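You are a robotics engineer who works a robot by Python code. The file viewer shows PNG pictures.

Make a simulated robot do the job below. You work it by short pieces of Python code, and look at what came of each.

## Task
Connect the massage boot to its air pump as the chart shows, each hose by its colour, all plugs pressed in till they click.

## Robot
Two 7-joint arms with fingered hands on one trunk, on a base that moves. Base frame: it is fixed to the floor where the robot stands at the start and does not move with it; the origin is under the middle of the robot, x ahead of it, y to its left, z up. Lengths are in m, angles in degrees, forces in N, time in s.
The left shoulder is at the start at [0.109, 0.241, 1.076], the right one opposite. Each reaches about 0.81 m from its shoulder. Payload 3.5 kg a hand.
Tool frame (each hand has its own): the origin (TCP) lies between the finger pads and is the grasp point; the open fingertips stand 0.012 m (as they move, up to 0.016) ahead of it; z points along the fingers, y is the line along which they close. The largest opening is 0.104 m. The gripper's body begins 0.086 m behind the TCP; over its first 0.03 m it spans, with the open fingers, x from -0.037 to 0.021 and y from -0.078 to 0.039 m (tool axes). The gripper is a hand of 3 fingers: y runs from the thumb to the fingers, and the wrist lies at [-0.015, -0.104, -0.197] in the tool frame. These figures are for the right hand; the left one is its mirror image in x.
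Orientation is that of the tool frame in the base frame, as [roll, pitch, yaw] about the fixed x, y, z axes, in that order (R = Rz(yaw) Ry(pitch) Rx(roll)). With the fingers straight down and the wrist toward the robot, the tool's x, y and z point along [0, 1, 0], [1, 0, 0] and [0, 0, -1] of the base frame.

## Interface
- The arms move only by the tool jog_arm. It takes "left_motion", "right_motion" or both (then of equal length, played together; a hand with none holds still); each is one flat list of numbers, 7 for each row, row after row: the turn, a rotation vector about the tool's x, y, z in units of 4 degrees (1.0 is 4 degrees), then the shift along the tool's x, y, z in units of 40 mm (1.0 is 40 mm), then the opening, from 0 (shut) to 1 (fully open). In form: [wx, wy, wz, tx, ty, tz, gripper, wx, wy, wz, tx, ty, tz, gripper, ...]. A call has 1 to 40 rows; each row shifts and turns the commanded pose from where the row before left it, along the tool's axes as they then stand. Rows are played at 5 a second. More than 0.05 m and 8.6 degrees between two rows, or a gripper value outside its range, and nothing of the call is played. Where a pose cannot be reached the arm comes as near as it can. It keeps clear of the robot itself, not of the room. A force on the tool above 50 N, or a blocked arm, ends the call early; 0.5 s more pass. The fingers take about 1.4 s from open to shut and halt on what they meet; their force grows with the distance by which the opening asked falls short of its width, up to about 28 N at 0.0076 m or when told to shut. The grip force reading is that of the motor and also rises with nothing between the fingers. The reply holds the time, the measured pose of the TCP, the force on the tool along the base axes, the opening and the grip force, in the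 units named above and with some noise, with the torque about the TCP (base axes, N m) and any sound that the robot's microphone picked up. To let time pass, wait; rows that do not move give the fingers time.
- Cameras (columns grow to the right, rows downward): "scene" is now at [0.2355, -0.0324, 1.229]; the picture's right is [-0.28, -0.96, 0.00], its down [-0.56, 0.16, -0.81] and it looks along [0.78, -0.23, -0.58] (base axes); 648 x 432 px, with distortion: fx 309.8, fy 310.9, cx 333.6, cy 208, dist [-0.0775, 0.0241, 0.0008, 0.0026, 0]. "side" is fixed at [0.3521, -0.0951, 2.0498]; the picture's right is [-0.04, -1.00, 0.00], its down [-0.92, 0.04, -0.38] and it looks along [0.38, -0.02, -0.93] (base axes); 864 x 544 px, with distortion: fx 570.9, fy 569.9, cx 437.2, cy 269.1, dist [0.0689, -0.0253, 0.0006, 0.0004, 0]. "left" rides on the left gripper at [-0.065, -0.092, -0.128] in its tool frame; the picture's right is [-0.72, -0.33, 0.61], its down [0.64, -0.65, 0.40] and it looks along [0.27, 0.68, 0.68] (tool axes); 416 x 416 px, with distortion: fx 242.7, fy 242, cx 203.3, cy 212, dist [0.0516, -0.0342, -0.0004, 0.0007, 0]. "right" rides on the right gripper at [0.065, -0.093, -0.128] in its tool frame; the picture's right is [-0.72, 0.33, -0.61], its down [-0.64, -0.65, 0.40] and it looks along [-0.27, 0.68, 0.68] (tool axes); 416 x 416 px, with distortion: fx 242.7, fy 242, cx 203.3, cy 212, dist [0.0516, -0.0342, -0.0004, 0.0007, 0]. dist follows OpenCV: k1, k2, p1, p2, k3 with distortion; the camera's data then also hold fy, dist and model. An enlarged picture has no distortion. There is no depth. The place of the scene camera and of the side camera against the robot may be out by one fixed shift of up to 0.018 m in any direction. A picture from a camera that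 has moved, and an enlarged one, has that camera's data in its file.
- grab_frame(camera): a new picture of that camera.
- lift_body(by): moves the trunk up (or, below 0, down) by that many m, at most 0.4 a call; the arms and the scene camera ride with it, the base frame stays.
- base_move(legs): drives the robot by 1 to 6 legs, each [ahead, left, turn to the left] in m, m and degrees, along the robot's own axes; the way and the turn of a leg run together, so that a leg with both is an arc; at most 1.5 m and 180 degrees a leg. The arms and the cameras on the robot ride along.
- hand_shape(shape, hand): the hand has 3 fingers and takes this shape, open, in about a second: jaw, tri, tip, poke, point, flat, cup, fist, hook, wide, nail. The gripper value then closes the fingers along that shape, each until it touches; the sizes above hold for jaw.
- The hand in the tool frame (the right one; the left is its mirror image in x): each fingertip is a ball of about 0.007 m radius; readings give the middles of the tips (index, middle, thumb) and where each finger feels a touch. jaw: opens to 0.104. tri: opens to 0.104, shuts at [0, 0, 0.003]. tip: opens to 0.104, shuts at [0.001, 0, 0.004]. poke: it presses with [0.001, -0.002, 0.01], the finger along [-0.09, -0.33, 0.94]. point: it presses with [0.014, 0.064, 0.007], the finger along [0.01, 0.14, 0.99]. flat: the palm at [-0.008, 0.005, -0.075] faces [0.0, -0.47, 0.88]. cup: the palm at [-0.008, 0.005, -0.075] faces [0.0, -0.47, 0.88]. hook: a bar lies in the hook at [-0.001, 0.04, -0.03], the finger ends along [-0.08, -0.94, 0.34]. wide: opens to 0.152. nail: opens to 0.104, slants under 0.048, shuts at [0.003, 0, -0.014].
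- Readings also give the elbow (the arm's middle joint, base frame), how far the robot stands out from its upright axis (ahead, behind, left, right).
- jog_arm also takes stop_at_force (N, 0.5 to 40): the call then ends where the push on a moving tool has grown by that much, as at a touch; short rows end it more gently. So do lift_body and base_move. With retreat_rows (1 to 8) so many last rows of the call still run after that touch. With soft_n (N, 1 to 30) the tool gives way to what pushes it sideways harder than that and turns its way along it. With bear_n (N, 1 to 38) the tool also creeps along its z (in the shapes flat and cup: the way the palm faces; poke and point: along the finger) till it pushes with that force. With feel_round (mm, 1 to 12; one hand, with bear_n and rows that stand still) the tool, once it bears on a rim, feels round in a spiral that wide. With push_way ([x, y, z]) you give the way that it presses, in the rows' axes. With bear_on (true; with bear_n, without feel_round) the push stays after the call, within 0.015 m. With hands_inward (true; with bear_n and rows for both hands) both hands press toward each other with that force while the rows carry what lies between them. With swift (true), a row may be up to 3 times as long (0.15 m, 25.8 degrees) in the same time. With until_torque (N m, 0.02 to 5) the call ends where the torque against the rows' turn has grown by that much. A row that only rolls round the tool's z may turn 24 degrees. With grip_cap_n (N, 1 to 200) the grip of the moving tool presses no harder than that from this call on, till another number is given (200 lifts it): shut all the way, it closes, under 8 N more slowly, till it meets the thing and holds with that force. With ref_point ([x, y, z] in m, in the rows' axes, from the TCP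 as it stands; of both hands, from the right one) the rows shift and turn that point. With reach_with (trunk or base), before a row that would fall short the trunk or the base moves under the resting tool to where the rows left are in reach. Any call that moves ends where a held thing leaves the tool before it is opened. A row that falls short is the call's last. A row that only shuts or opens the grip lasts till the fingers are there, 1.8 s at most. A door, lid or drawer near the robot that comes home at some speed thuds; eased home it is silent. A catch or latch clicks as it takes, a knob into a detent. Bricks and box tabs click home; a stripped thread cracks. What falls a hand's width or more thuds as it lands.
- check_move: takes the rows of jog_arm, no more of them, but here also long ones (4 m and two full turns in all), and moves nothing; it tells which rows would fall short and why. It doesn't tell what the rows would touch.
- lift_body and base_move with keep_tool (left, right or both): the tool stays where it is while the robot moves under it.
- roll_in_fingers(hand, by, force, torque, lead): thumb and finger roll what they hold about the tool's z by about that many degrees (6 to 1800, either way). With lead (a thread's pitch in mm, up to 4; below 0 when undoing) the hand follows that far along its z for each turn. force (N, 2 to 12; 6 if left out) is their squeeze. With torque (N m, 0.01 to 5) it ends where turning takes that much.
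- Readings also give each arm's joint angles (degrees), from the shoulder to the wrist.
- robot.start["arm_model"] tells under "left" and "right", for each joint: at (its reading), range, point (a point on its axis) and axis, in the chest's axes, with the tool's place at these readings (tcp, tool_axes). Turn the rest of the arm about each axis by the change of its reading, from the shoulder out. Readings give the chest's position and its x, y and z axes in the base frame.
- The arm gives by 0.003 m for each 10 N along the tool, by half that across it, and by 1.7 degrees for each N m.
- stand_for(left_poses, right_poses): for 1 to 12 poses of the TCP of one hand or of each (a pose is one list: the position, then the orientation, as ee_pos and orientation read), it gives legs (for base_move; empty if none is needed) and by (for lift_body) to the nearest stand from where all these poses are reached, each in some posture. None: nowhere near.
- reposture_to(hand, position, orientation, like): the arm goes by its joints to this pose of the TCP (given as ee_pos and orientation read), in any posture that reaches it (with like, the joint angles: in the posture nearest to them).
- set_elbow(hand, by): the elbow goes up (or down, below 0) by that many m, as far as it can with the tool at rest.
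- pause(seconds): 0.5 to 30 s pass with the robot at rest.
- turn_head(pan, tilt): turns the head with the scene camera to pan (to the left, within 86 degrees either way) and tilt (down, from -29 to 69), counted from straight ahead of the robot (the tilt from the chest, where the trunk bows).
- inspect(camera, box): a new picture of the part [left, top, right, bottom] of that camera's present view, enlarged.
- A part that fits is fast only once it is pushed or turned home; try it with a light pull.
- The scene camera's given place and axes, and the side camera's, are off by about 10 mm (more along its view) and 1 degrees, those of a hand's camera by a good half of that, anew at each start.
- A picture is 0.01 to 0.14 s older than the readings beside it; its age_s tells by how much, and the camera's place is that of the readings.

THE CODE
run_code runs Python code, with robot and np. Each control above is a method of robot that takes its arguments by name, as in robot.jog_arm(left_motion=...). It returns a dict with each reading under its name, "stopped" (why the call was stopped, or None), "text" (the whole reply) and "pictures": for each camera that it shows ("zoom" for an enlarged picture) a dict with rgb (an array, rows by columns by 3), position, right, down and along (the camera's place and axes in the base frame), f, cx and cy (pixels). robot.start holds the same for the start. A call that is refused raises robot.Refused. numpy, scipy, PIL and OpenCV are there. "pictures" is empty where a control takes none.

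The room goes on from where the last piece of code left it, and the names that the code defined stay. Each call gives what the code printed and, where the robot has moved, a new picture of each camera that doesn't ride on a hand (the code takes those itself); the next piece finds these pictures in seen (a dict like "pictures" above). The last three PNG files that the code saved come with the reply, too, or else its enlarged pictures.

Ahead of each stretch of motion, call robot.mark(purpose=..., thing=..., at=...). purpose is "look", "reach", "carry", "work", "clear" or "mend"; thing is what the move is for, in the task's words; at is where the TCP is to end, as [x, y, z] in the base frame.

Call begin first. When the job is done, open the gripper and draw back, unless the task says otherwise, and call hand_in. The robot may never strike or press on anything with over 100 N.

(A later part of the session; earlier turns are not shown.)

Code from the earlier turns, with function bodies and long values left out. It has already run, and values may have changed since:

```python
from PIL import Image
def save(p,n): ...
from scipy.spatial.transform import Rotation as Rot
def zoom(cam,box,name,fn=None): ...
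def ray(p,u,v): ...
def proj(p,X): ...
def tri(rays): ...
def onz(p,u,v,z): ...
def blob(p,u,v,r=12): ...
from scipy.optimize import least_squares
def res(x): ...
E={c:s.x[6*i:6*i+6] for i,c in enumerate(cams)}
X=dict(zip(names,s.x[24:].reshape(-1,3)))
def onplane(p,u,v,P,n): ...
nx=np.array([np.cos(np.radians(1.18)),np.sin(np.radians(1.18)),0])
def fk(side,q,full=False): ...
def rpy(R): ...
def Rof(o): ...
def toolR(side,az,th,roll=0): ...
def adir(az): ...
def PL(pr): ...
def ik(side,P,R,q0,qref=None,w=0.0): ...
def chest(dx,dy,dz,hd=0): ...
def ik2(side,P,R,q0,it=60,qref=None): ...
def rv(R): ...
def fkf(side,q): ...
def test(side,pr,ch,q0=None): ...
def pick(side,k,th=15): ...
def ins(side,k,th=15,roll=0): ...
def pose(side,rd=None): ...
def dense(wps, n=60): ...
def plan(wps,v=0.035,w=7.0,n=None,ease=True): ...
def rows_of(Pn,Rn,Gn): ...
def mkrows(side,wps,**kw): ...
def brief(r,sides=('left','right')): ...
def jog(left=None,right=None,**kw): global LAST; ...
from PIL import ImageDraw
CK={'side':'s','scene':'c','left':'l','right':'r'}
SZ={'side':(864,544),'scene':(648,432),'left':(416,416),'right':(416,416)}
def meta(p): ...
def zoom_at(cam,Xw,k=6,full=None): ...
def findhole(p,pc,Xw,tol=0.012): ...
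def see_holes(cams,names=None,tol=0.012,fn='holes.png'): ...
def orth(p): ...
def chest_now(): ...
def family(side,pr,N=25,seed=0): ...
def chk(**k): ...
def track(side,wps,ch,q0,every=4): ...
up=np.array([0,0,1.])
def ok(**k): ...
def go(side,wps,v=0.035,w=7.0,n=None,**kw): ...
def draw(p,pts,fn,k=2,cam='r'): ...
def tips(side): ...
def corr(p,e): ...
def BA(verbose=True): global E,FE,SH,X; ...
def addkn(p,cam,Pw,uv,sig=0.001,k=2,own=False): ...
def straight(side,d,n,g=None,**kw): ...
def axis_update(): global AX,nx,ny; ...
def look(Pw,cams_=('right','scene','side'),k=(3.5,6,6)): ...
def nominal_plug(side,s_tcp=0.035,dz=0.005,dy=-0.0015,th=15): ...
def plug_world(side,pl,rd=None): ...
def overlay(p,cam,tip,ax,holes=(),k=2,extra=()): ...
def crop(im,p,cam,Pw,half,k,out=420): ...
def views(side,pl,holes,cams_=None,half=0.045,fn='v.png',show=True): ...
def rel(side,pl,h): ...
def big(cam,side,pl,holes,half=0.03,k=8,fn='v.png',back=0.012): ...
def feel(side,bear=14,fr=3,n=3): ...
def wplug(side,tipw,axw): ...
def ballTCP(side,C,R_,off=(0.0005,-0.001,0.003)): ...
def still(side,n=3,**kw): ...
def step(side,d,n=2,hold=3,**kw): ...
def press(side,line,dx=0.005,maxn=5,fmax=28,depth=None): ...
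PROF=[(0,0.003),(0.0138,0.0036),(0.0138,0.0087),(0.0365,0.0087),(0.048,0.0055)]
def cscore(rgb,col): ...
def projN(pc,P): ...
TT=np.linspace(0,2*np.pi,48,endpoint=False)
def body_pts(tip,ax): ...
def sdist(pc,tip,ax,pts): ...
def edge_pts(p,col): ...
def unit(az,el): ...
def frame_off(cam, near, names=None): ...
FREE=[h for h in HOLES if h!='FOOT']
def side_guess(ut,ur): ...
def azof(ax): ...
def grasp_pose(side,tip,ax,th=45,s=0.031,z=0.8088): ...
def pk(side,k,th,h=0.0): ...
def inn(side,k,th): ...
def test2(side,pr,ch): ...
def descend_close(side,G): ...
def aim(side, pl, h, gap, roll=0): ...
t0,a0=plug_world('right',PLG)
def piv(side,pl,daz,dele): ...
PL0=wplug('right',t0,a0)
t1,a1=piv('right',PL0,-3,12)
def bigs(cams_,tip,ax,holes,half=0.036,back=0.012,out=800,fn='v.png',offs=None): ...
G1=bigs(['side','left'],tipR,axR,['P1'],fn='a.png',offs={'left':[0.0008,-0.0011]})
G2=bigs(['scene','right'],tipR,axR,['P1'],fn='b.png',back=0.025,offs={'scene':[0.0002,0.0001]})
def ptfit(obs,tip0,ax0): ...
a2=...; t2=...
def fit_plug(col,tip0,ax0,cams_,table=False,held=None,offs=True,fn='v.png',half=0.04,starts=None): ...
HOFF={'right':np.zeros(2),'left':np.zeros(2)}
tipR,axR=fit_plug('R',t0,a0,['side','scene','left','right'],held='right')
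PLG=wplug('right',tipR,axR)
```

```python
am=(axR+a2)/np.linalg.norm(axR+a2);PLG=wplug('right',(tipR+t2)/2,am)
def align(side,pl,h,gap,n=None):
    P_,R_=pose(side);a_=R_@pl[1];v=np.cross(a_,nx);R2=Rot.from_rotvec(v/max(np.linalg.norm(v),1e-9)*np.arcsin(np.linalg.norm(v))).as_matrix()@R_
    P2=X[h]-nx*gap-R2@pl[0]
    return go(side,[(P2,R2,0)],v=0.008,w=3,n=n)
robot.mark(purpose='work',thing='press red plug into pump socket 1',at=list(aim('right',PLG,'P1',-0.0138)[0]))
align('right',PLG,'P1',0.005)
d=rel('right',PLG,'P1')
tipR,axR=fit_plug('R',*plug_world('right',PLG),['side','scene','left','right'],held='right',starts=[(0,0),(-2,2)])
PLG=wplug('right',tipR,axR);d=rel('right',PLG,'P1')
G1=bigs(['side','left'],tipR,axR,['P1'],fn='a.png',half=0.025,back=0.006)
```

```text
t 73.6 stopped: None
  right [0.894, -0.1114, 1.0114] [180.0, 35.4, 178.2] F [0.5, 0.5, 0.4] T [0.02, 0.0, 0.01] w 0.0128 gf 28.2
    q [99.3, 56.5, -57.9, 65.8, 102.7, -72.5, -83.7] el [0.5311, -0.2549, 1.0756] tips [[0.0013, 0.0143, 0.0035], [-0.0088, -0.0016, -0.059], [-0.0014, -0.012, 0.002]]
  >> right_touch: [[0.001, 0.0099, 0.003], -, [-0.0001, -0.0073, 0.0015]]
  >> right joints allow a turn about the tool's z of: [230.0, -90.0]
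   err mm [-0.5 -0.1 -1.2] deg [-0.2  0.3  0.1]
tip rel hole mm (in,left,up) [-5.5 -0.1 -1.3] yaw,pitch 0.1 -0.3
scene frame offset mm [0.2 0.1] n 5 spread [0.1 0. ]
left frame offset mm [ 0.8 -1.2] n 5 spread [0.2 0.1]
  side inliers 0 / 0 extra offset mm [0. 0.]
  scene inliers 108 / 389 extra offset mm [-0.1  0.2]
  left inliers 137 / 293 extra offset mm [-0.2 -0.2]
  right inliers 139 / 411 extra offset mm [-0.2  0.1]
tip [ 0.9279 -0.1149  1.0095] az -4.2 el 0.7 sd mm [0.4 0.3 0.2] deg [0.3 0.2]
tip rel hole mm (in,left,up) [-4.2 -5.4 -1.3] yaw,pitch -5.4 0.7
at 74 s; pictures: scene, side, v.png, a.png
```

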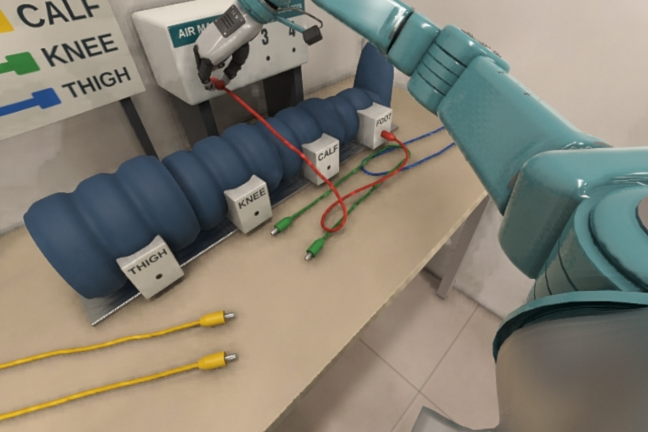

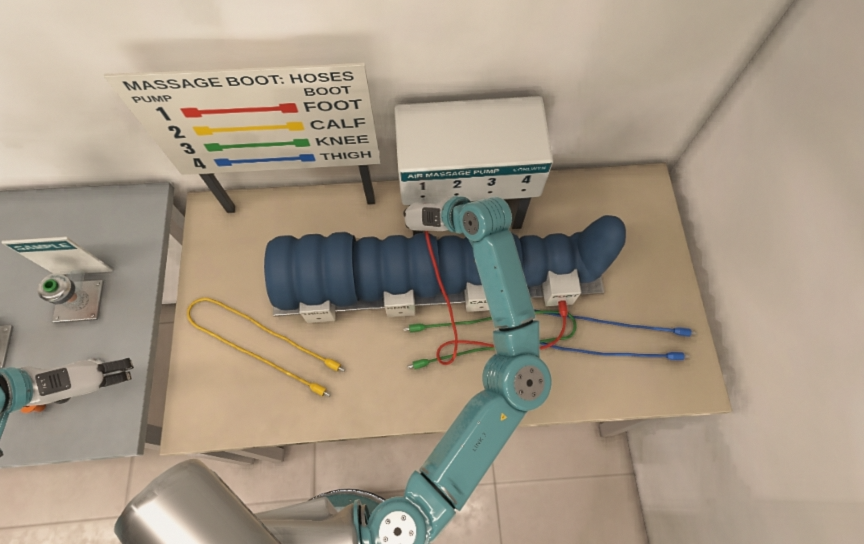

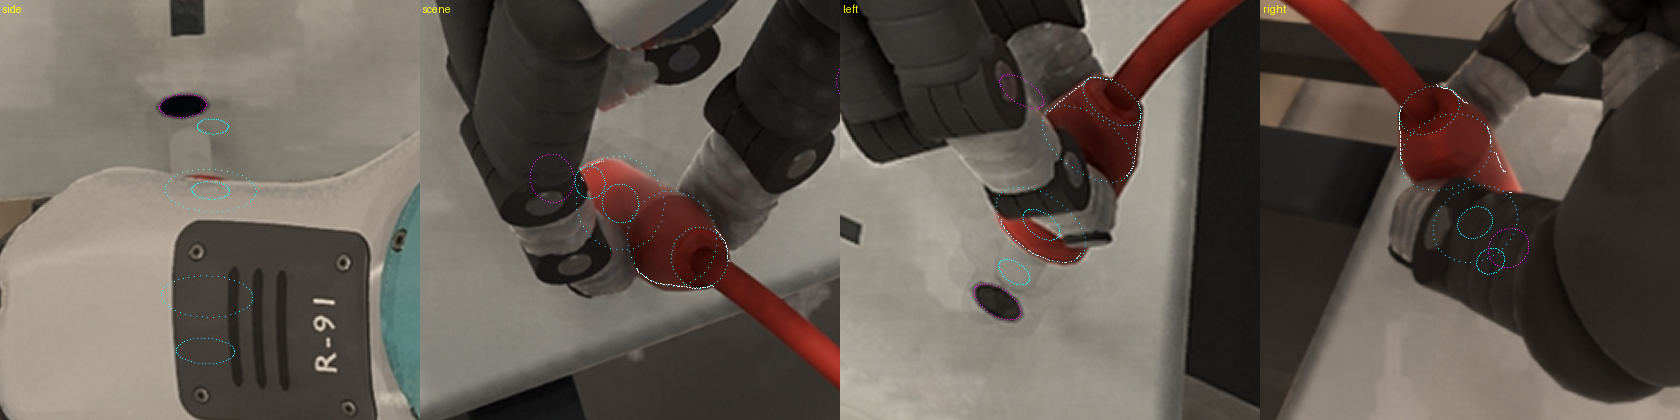

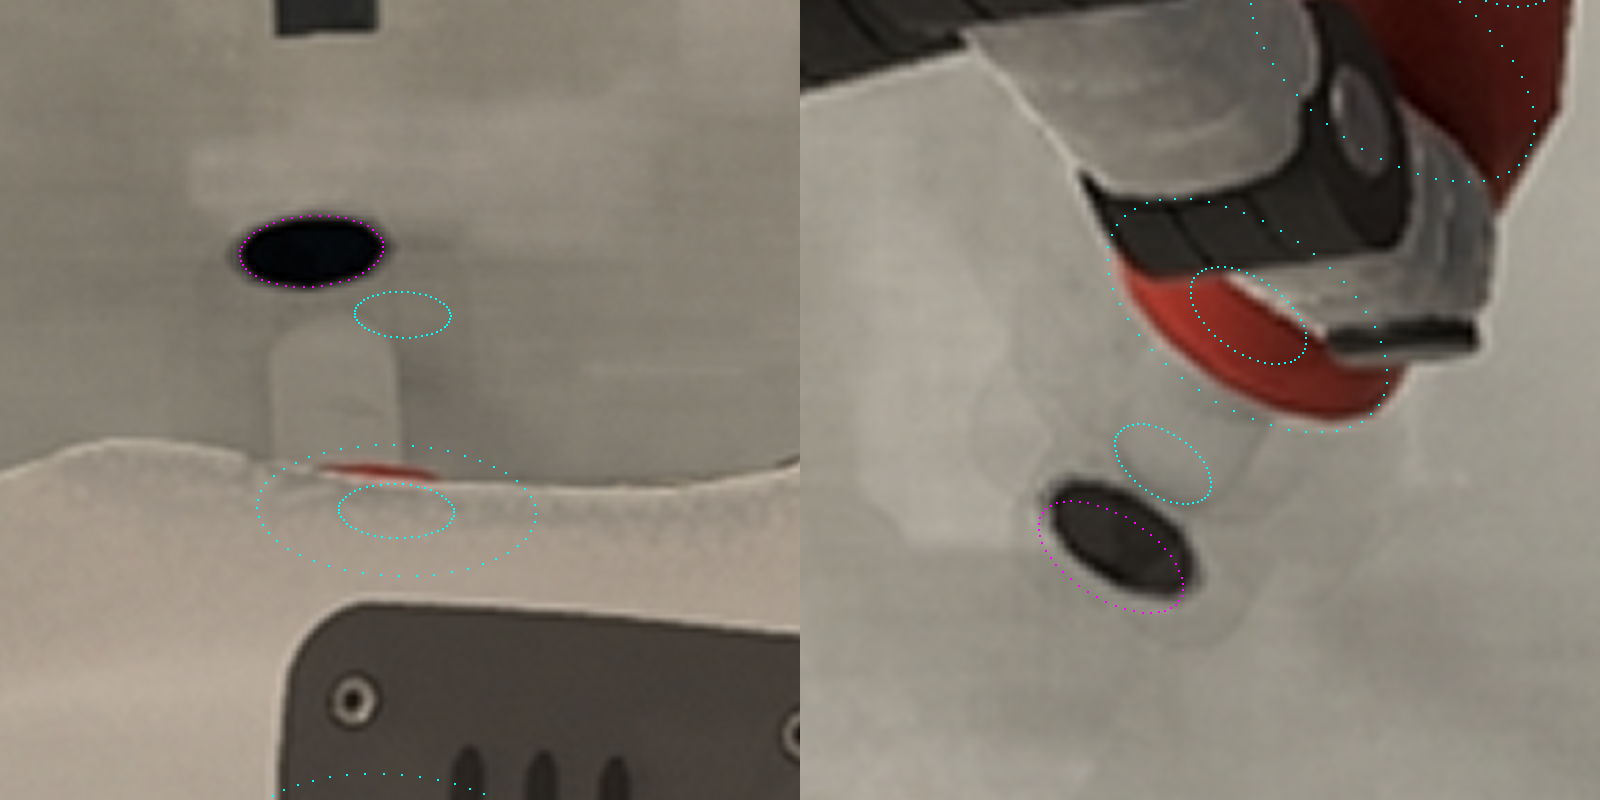

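```python
PLG=(np.array(LASTPLG[0]),np.array(LASTPLG[1])) if 'LASTPLG' in globals() else None
# rebuild the earlier in-hand estimate from the measured pose and the printed offsets
tipR=X['P1']-nx*0.0055-ny*0.0001-up*0.0013;axR=unit(np.radians(AX+0.1),np.radians(-0.3));PLG=wplug('right',tipR,axR)
OF={'left':[0.0008,-0.0012],'scene':[0.0002,0.0001]}
G1=bigs(['side','left'],tipR,axR,['P1'],fn='a.png',offs=OF,back=0.018)
G2=bigs(['scene','right'],tipR,axR,['P1'],fn='b.png',back=0.025,offs=OF)
```

```text
at 74 s; pictures: a.png, b.png
```

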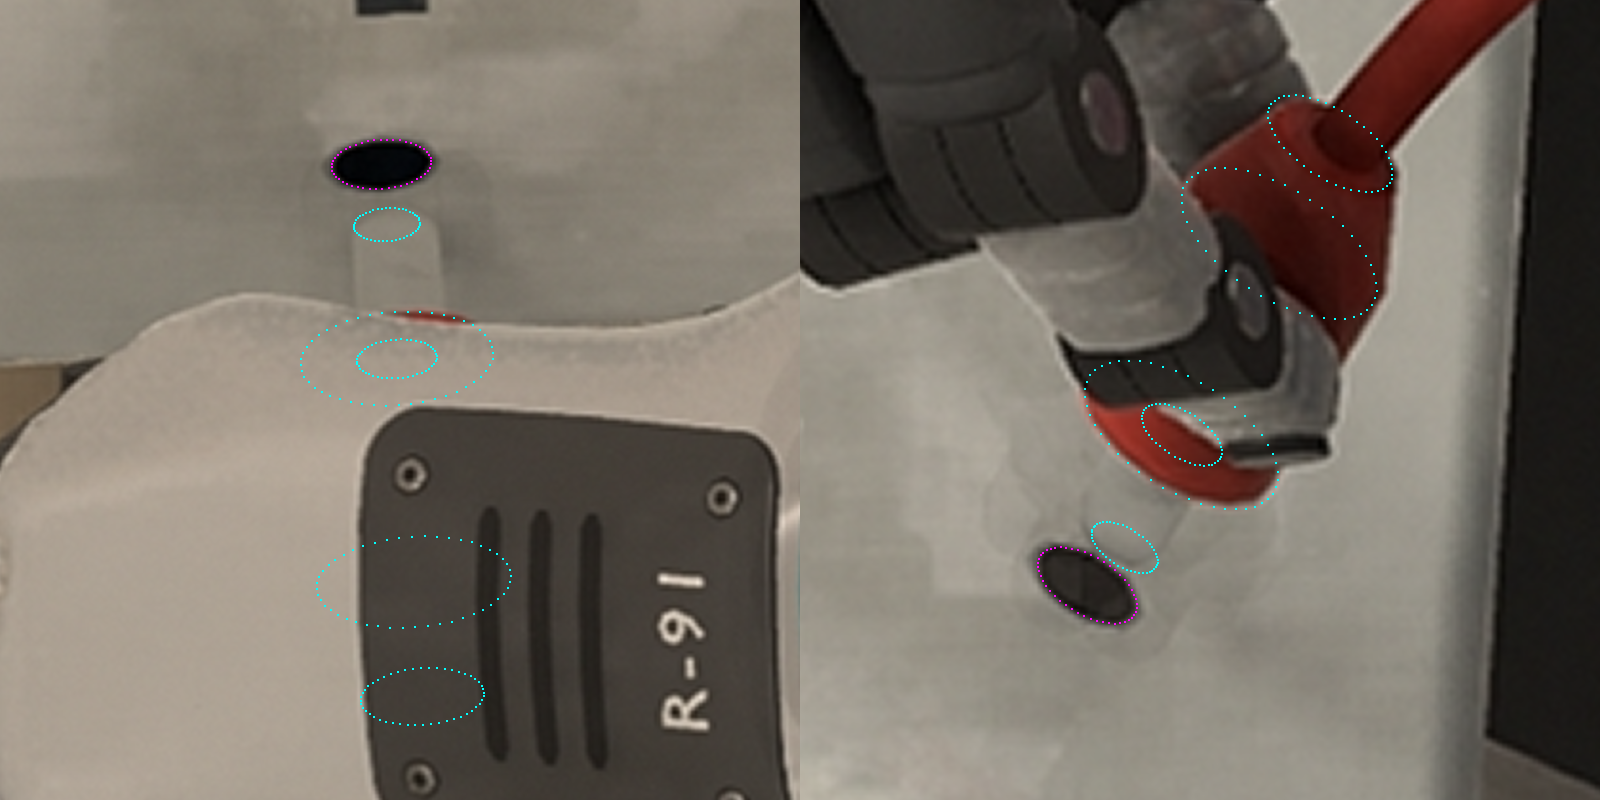

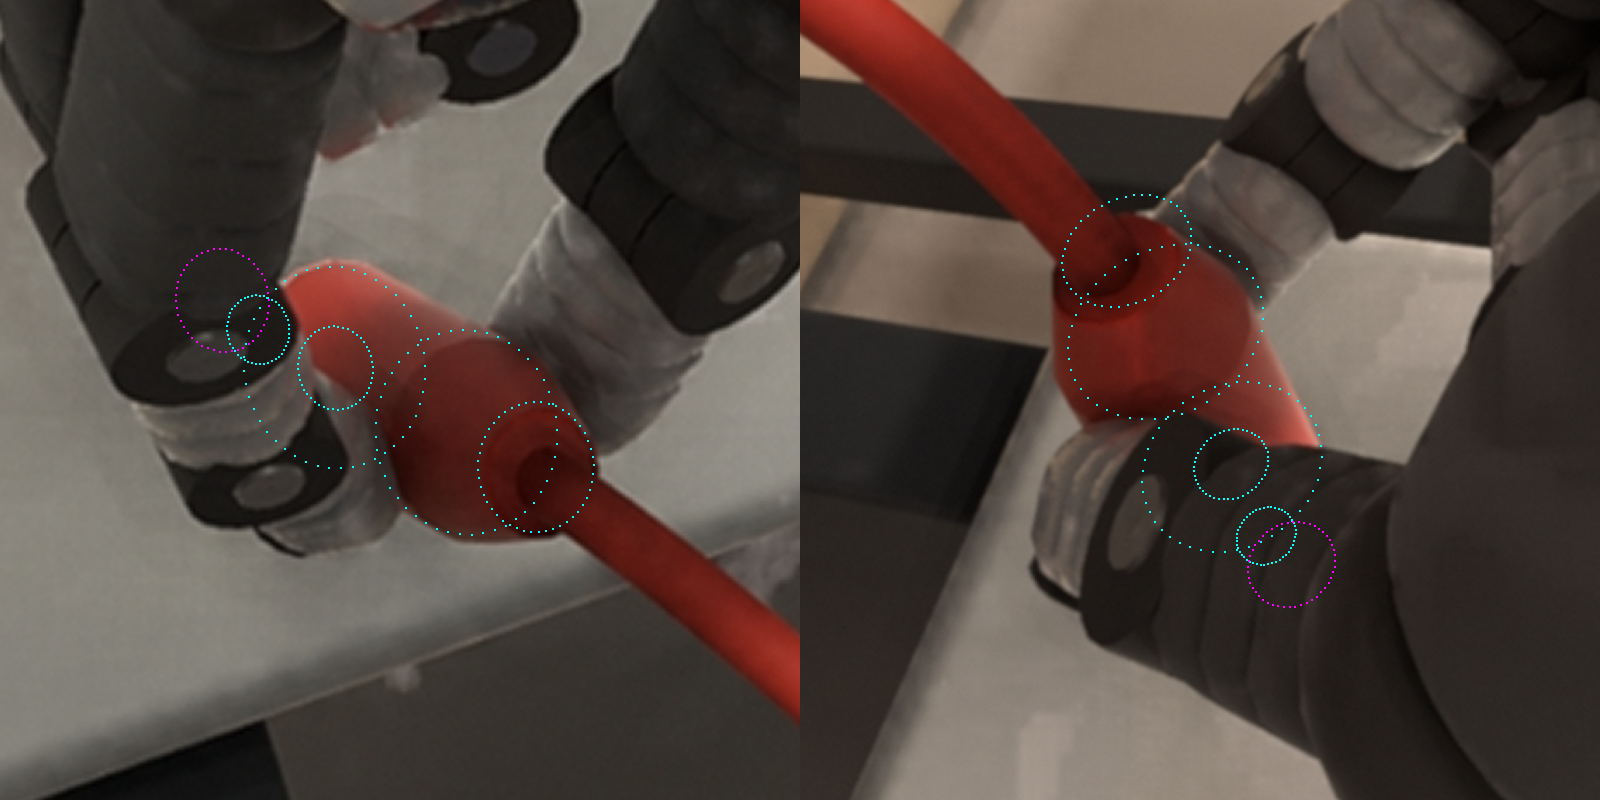

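```python
t2,a2=ptfit([(G2['scene'],.048,(540,474)),(G2['scene'],.0138,(336,360)),(G2['right'],.048,(1116+6,266-3)),(G1['left'],.048,(1334,147)),(G1['left'],.0138,(1183,428)),(G1['side'],.0138,(400,360)),(G1['side'],0,(395,224)),(G1['left'],0,(1122,538))],tipR,axR)
PLG=wplug('right',t2,a2);d=rel('right',PLG,'P1')
```

```text
res mm [ 0.2 -0.3  0.4  0.4 -0.1 -0.7  0.1 -0.3 -0.2  0.2  0.3 -0.3 -0.1 -0.3 -0.2  0.3]
tip rel hole mm (in,left,up) [-5.4 -0.7 -0.9] yaw,pitch -0.1 0.7
at 74 s; pictures: none, as the robot has not moved
```

```python
def enter(side,pl,h,depth=0.009,f=8,dpitch=0.0,bias=(0,0)):
    P_,R_=pose(side);a_=R_@pl[1];tgt=unit(np.radians(AX),np.radians(dpitch));v=np.cross(a_,tgt)
    R2=Rot.from_rotvec(v/max(np.linalg.norm(v),1e-9)*np.arcsin(np.linalg.norm(v))).as_matrix()@R_
    H=X[h]+ny*bias[0]+up*bias[1];gap=-(P_+R_@pl[0]-H)@nx
    P2=H-nx*0.003-R2@pl[0];n1=int(max(2,np.ceil(np.linalg.norm(P2-P_)/0.005),np.ceil(np.degrees(np.linalg.norm(v))/2.5)))
    r1=rows_of(*plan([(P_,R_,0),(P2,R2,0)],n=n1,ease=False));n2=int(round((depth+0.003)/0.002))
    r2=([0,0,0]+[float(x) for x in R2.T@nx*(depth+0.003)/n2/0.04]+[0.0])*n2
    r=jog(**{side:r1+r2},stop_at_force=f);rel(side,pl,h);return r
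r=enter('right',PLG,'P1',dpitch=-1.0)
G1=bigs(['scene','left'],*plug_world('right',PLG),['P1'],fn='a.png',offs=OF,back=0.02)
```

```text
t 75.9 stopped: stopped in row 8 (right hand): the force on the tool changed by as much as was asked; the commanded pose now lies on the row's line, as far along as the tool got
  right [0.9023, -0.1101, 1.0126] [-179.7, 33.4, 178.7] F [-3.5, 1.3, -0.7] T [-0.02, -0.02, 0.01] w 0.0133 gf 27.8
    q [101.4, 52.8, -58.1, 59.3, 102.1, -75.8, -85.5] el [0.5439, -0.238, 1.0813] tips [[0.0013, 0.0143, 0.0035], [-0.0088, -0.0016, -0.059], [0.0025, -0.0111, 0.0022]]
  >> right_touch: [[0.0019, 0.0097, 0.0033], -, [0.0018, -0.0068, 0.0021]]
  >> right joints allow a turn about the tool's z of: [240.0, -40.0]
  >> stopped in row 8 (right hand): the force on the tool changed by as much as was asked; the commanded pose now lies on the row's line, as far along as the tool got
tip rel hole mm (in,left,up) [ 2.8  0.6 -0.8] yaw,pitch 0.2 -1.3
at 76 s; pictures: scene, side, a.png
```

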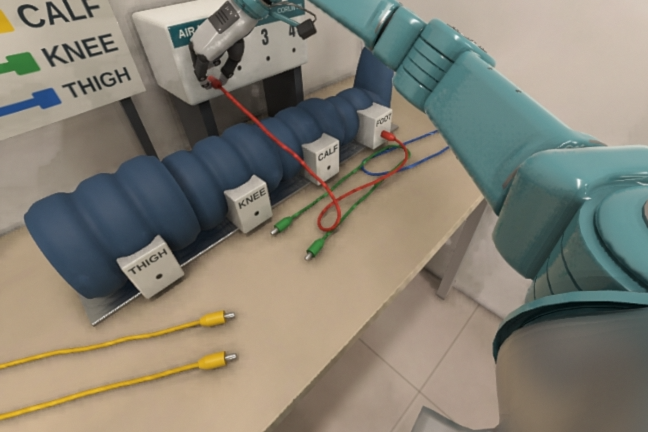

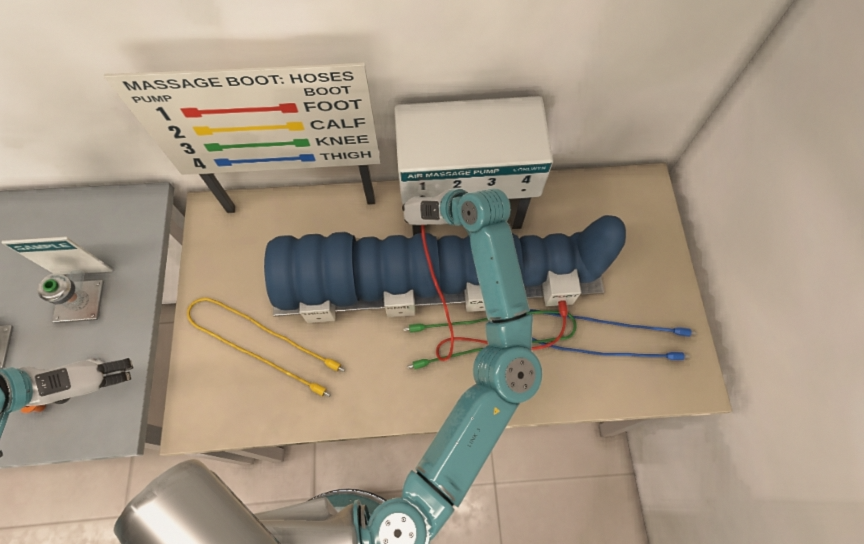

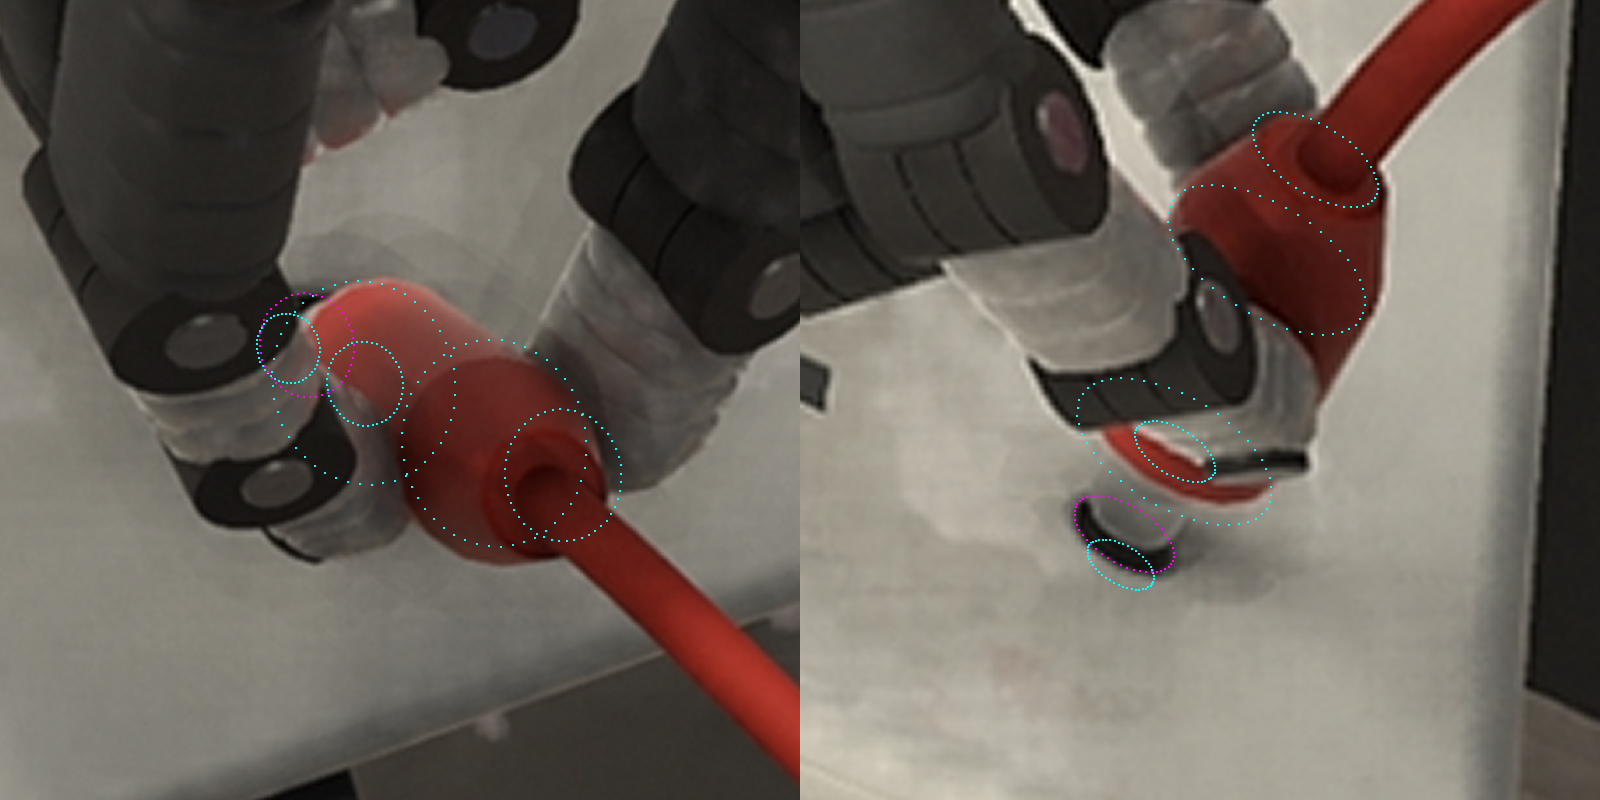

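```python
print(frame_off('left',X['P1']),frame_off('scene',X['P1']))
G2=bigs(['side','right'],*plug_world('right',PLG),['P1'],fn='b.png',offs=OF,back=0.02)
t2,a2=ptfit([(G1['scene'],.048,(545,492)),(G1['scene'],.0138,(385,378)),(G1['left'],.048,(1325,168)),(G1['left'],.0138,(1190,432)),(G1['left'],0,(1135,525))],*plug_world('right',PLG))
d=rel('right',wplug('right',t2,a2),'P1')
```

```text
left frame offset mm [ 2.  -0.9] n 6 spread [0.5 0.2]
scene frame offset mm [0.2 0.1] n 6 spread [0.1 0. ]
[ 0.002  -0.0009] [0.0002 0.0001]
res mm [-0.1  0.1  0.4  0.7 -0.1  0.  -0.5 -0.3 -0.3  0.4]
tip rel hole mm (in,left,up) [ 1.  -2.6 -0.9] yaw,pitch -7.0 -1.0
at 76 s; pictures: b.png
```

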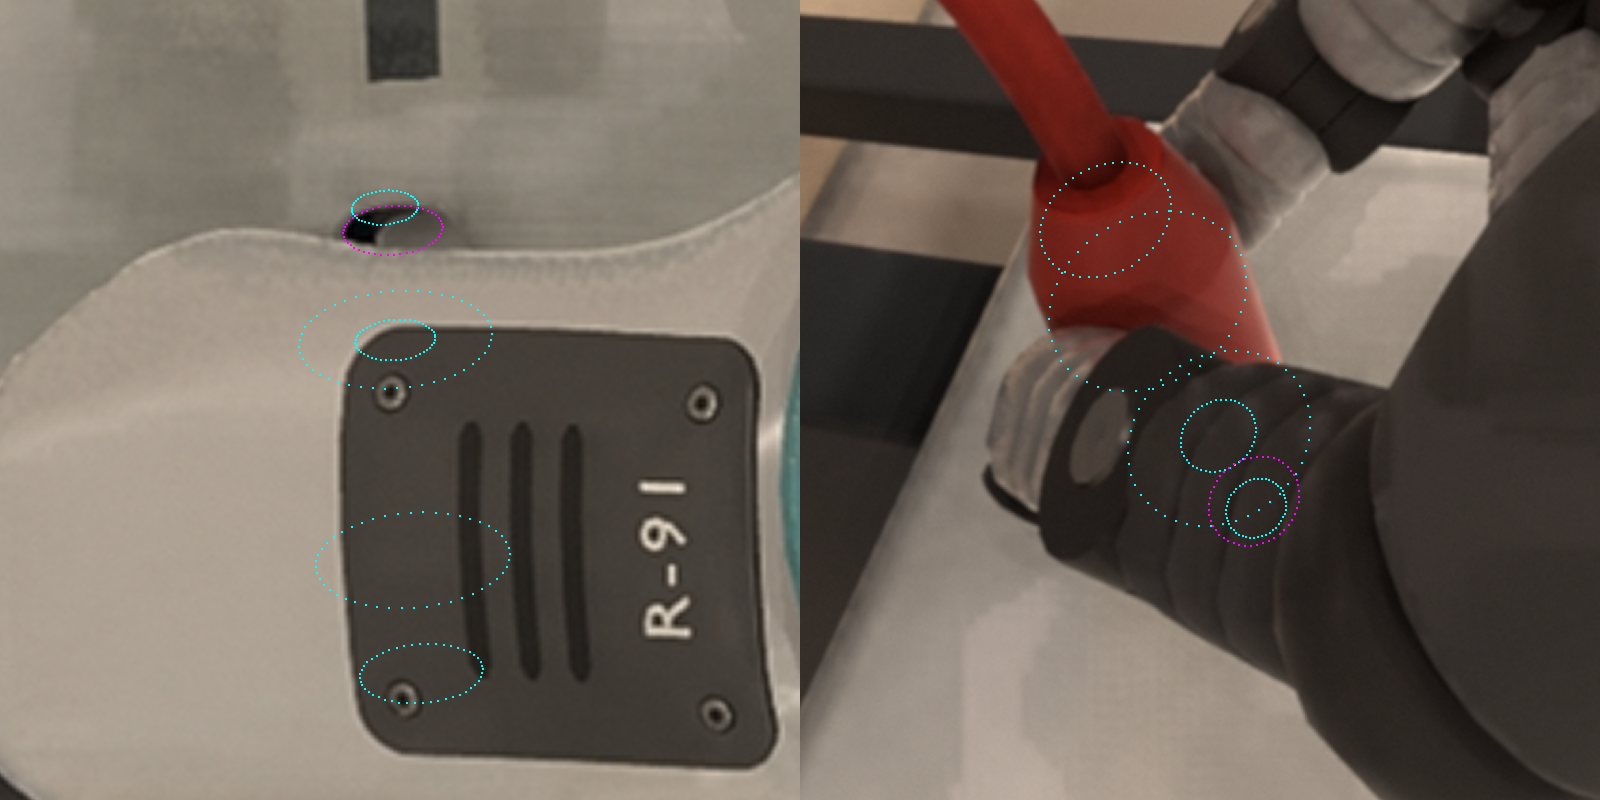

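```python
r=straight('right',-nx*0.005,2)
d=rel('right',PLG,'P1')
OF={'left':frame_off('left',X['P1'],['P2','P3','P4','KNEE']),'scene':frame_off('scene',X['P1'],['P3','P4','KNEE'])}
G1=bigs(['side','left'],*plug_world('right',PLG),['P1'],fn='a.png',offs=OF,back=0.018)
G2=bigs(['scene','right'],*plug_world('right',PLG),['P1'],fn='b.png',back=0.025,offs=OF)
```

```text
t 76.9 stopped: None
  right [0.8979, -0.1106, 1.0132] [-179.9, 33.6, 178.4] F [-1.3, 0.0, -0.5] T [0.0, 0.0, -0.01] w 0.0132 gf 28.0
    q [100.7, 54.0, -57.9, 61.5, 102.1, -75.4, -84.5] el [0.5396, -0.2419, 1.0782] tips [[0.0013, 0.0143, 0.0035], [-0.0088, -0.0016, -0.059], [0.0018, -0.0122, 0.0023]]
  >> right_touch: [[0.0011, 0.0098, 0.0026], -, [0.0003, -0.0074, 0.0019]]
  >> right joints allow a turn about the tool's z of: [250.0, -40.0]
tip rel hole mm (in,left,up) [-1.6  0.1 -0.1] yaw,pitch 0.0 -1.1
left frame offset mm [ 1.  -1.2] n 3 spread [0.1 0.1]
scene frame offset mm [0.2 0.1] n 3 spread [0.1 0. ]
at 77 s; pictures: scene, side, a.png, b.png
```

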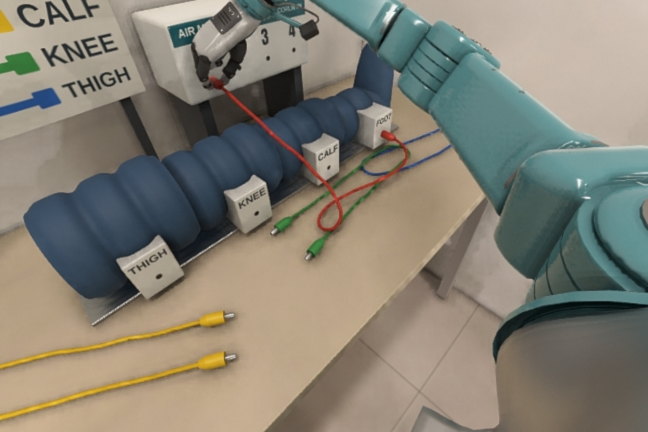

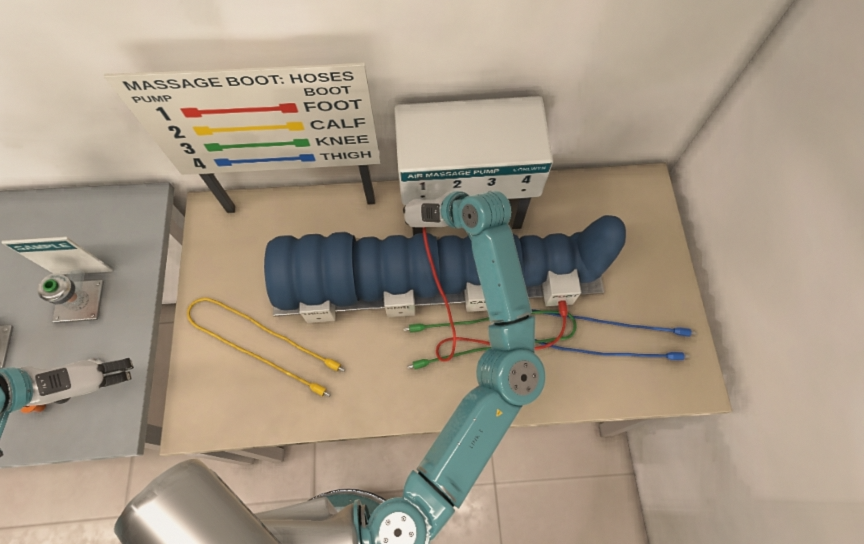

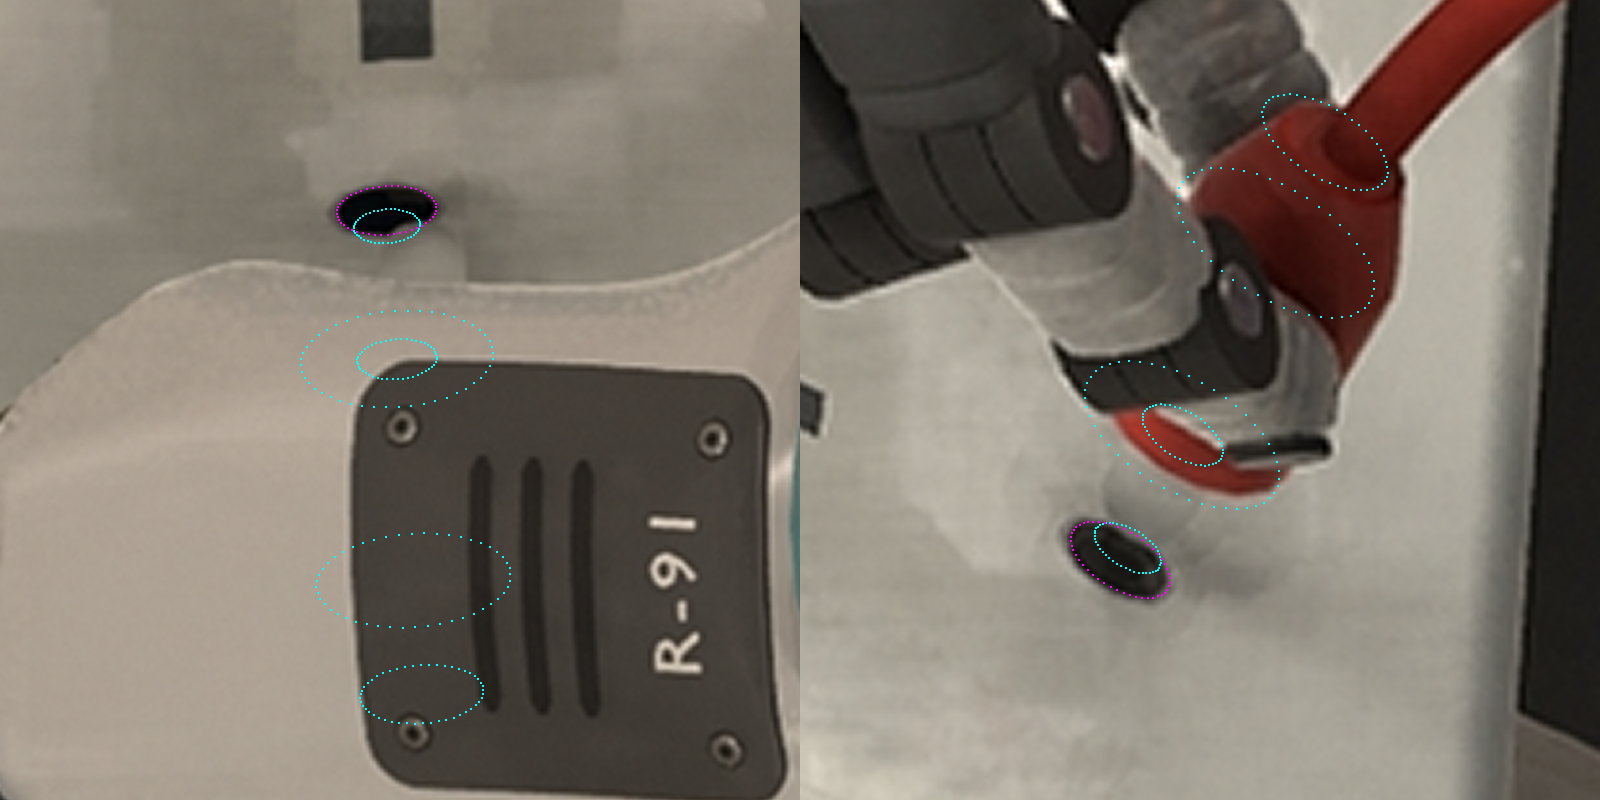

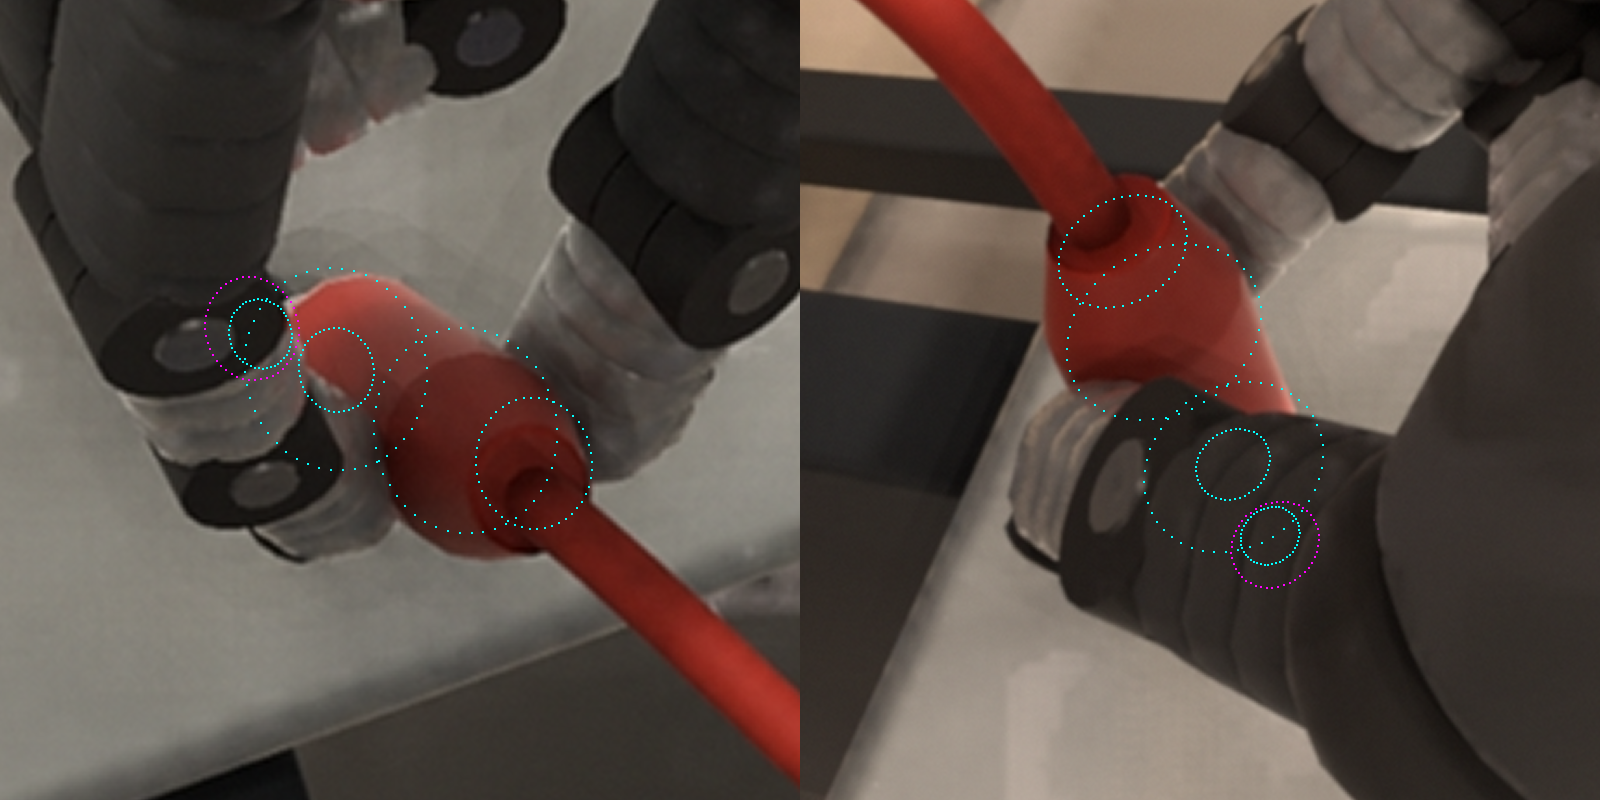

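```python
t2,a2=ptfit([(G2['scene'],.048,(529,487)),(G2['scene'],.0138,(358,376)),(G2['right'],.048,(1116,220)),(G1['left'],.048,(1345,152)),(G1['left'],.0138,(1208,413)),(G1['side'],0,(423,240)),(G1['left'],0,(1148,513))],*plug_world('right',PLG))
PLG=wplug('right',t2,a2);d=rel('right',PLG,'P1');print(PLG)
```

```text
res mm [-0.2  0.1  0.7  0.2 -0.3 -0.1 -0.1 -0.1 -0.7  0.2  0.   0.3 -0.2  0.4]
tip rel hole mm (in,left,up) [-3.2 -3.1 -0.8] yaw,pitch -6.1 -0.5
(array([-0.024 , -0.0011,  0.0198]), array([-0.8263, -0.0565,  0.5604]))
at 77 s; pictures: none, as the robot has not moved
```

```python
align('right',PLG,'P1',0.0022,n=3)
d=rel('right',PLG,'P1')
G1=bigs(['side','left'],*plug_world('right',PLG),['P1'],fn='a.png',offs=OF,back=0.018)
G2=bigs(['scene','right'],*plug_world('right',PLG),['P1'],fn='b.png',back=0.025,offs=OF)
```

```text
t 78.2 stopped: None
  right [0.8965, -0.1102, 1.0127] [-179.7, 34.2, -175.0] F [0.3, -1.2, -0.6] T [-0.04, 0.0, 0.0] w 0.0132 gf 28.0
    q [101.4, 51.5, -56.5, 55.1, 104.9, -80.0, -93.8] el [0.5496, -0.2333, 1.0786] tips [[0.0013, 0.0143, 0.0035], [-0.0088, -0.0016, -0.059], [0.0016, -0.0113, 0.0018]]
  >> right_touch: [[0.0016, 0.0097, 0.0032], -, [0.0012, -0.0071, 0.0016]]
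  >> right joints allow a turn about the tool's z of: [260.0, -30.0]
   err mm [-2.3  0.6 -1. ] deg [-0.2 -0.1  0.4]
tip rel hole mm (in,left,up) [-4.4  0.8 -1. ] yaw,pitch 0.4 0.1
at 79 s; pictures: scene, side, a.png, b.png
```

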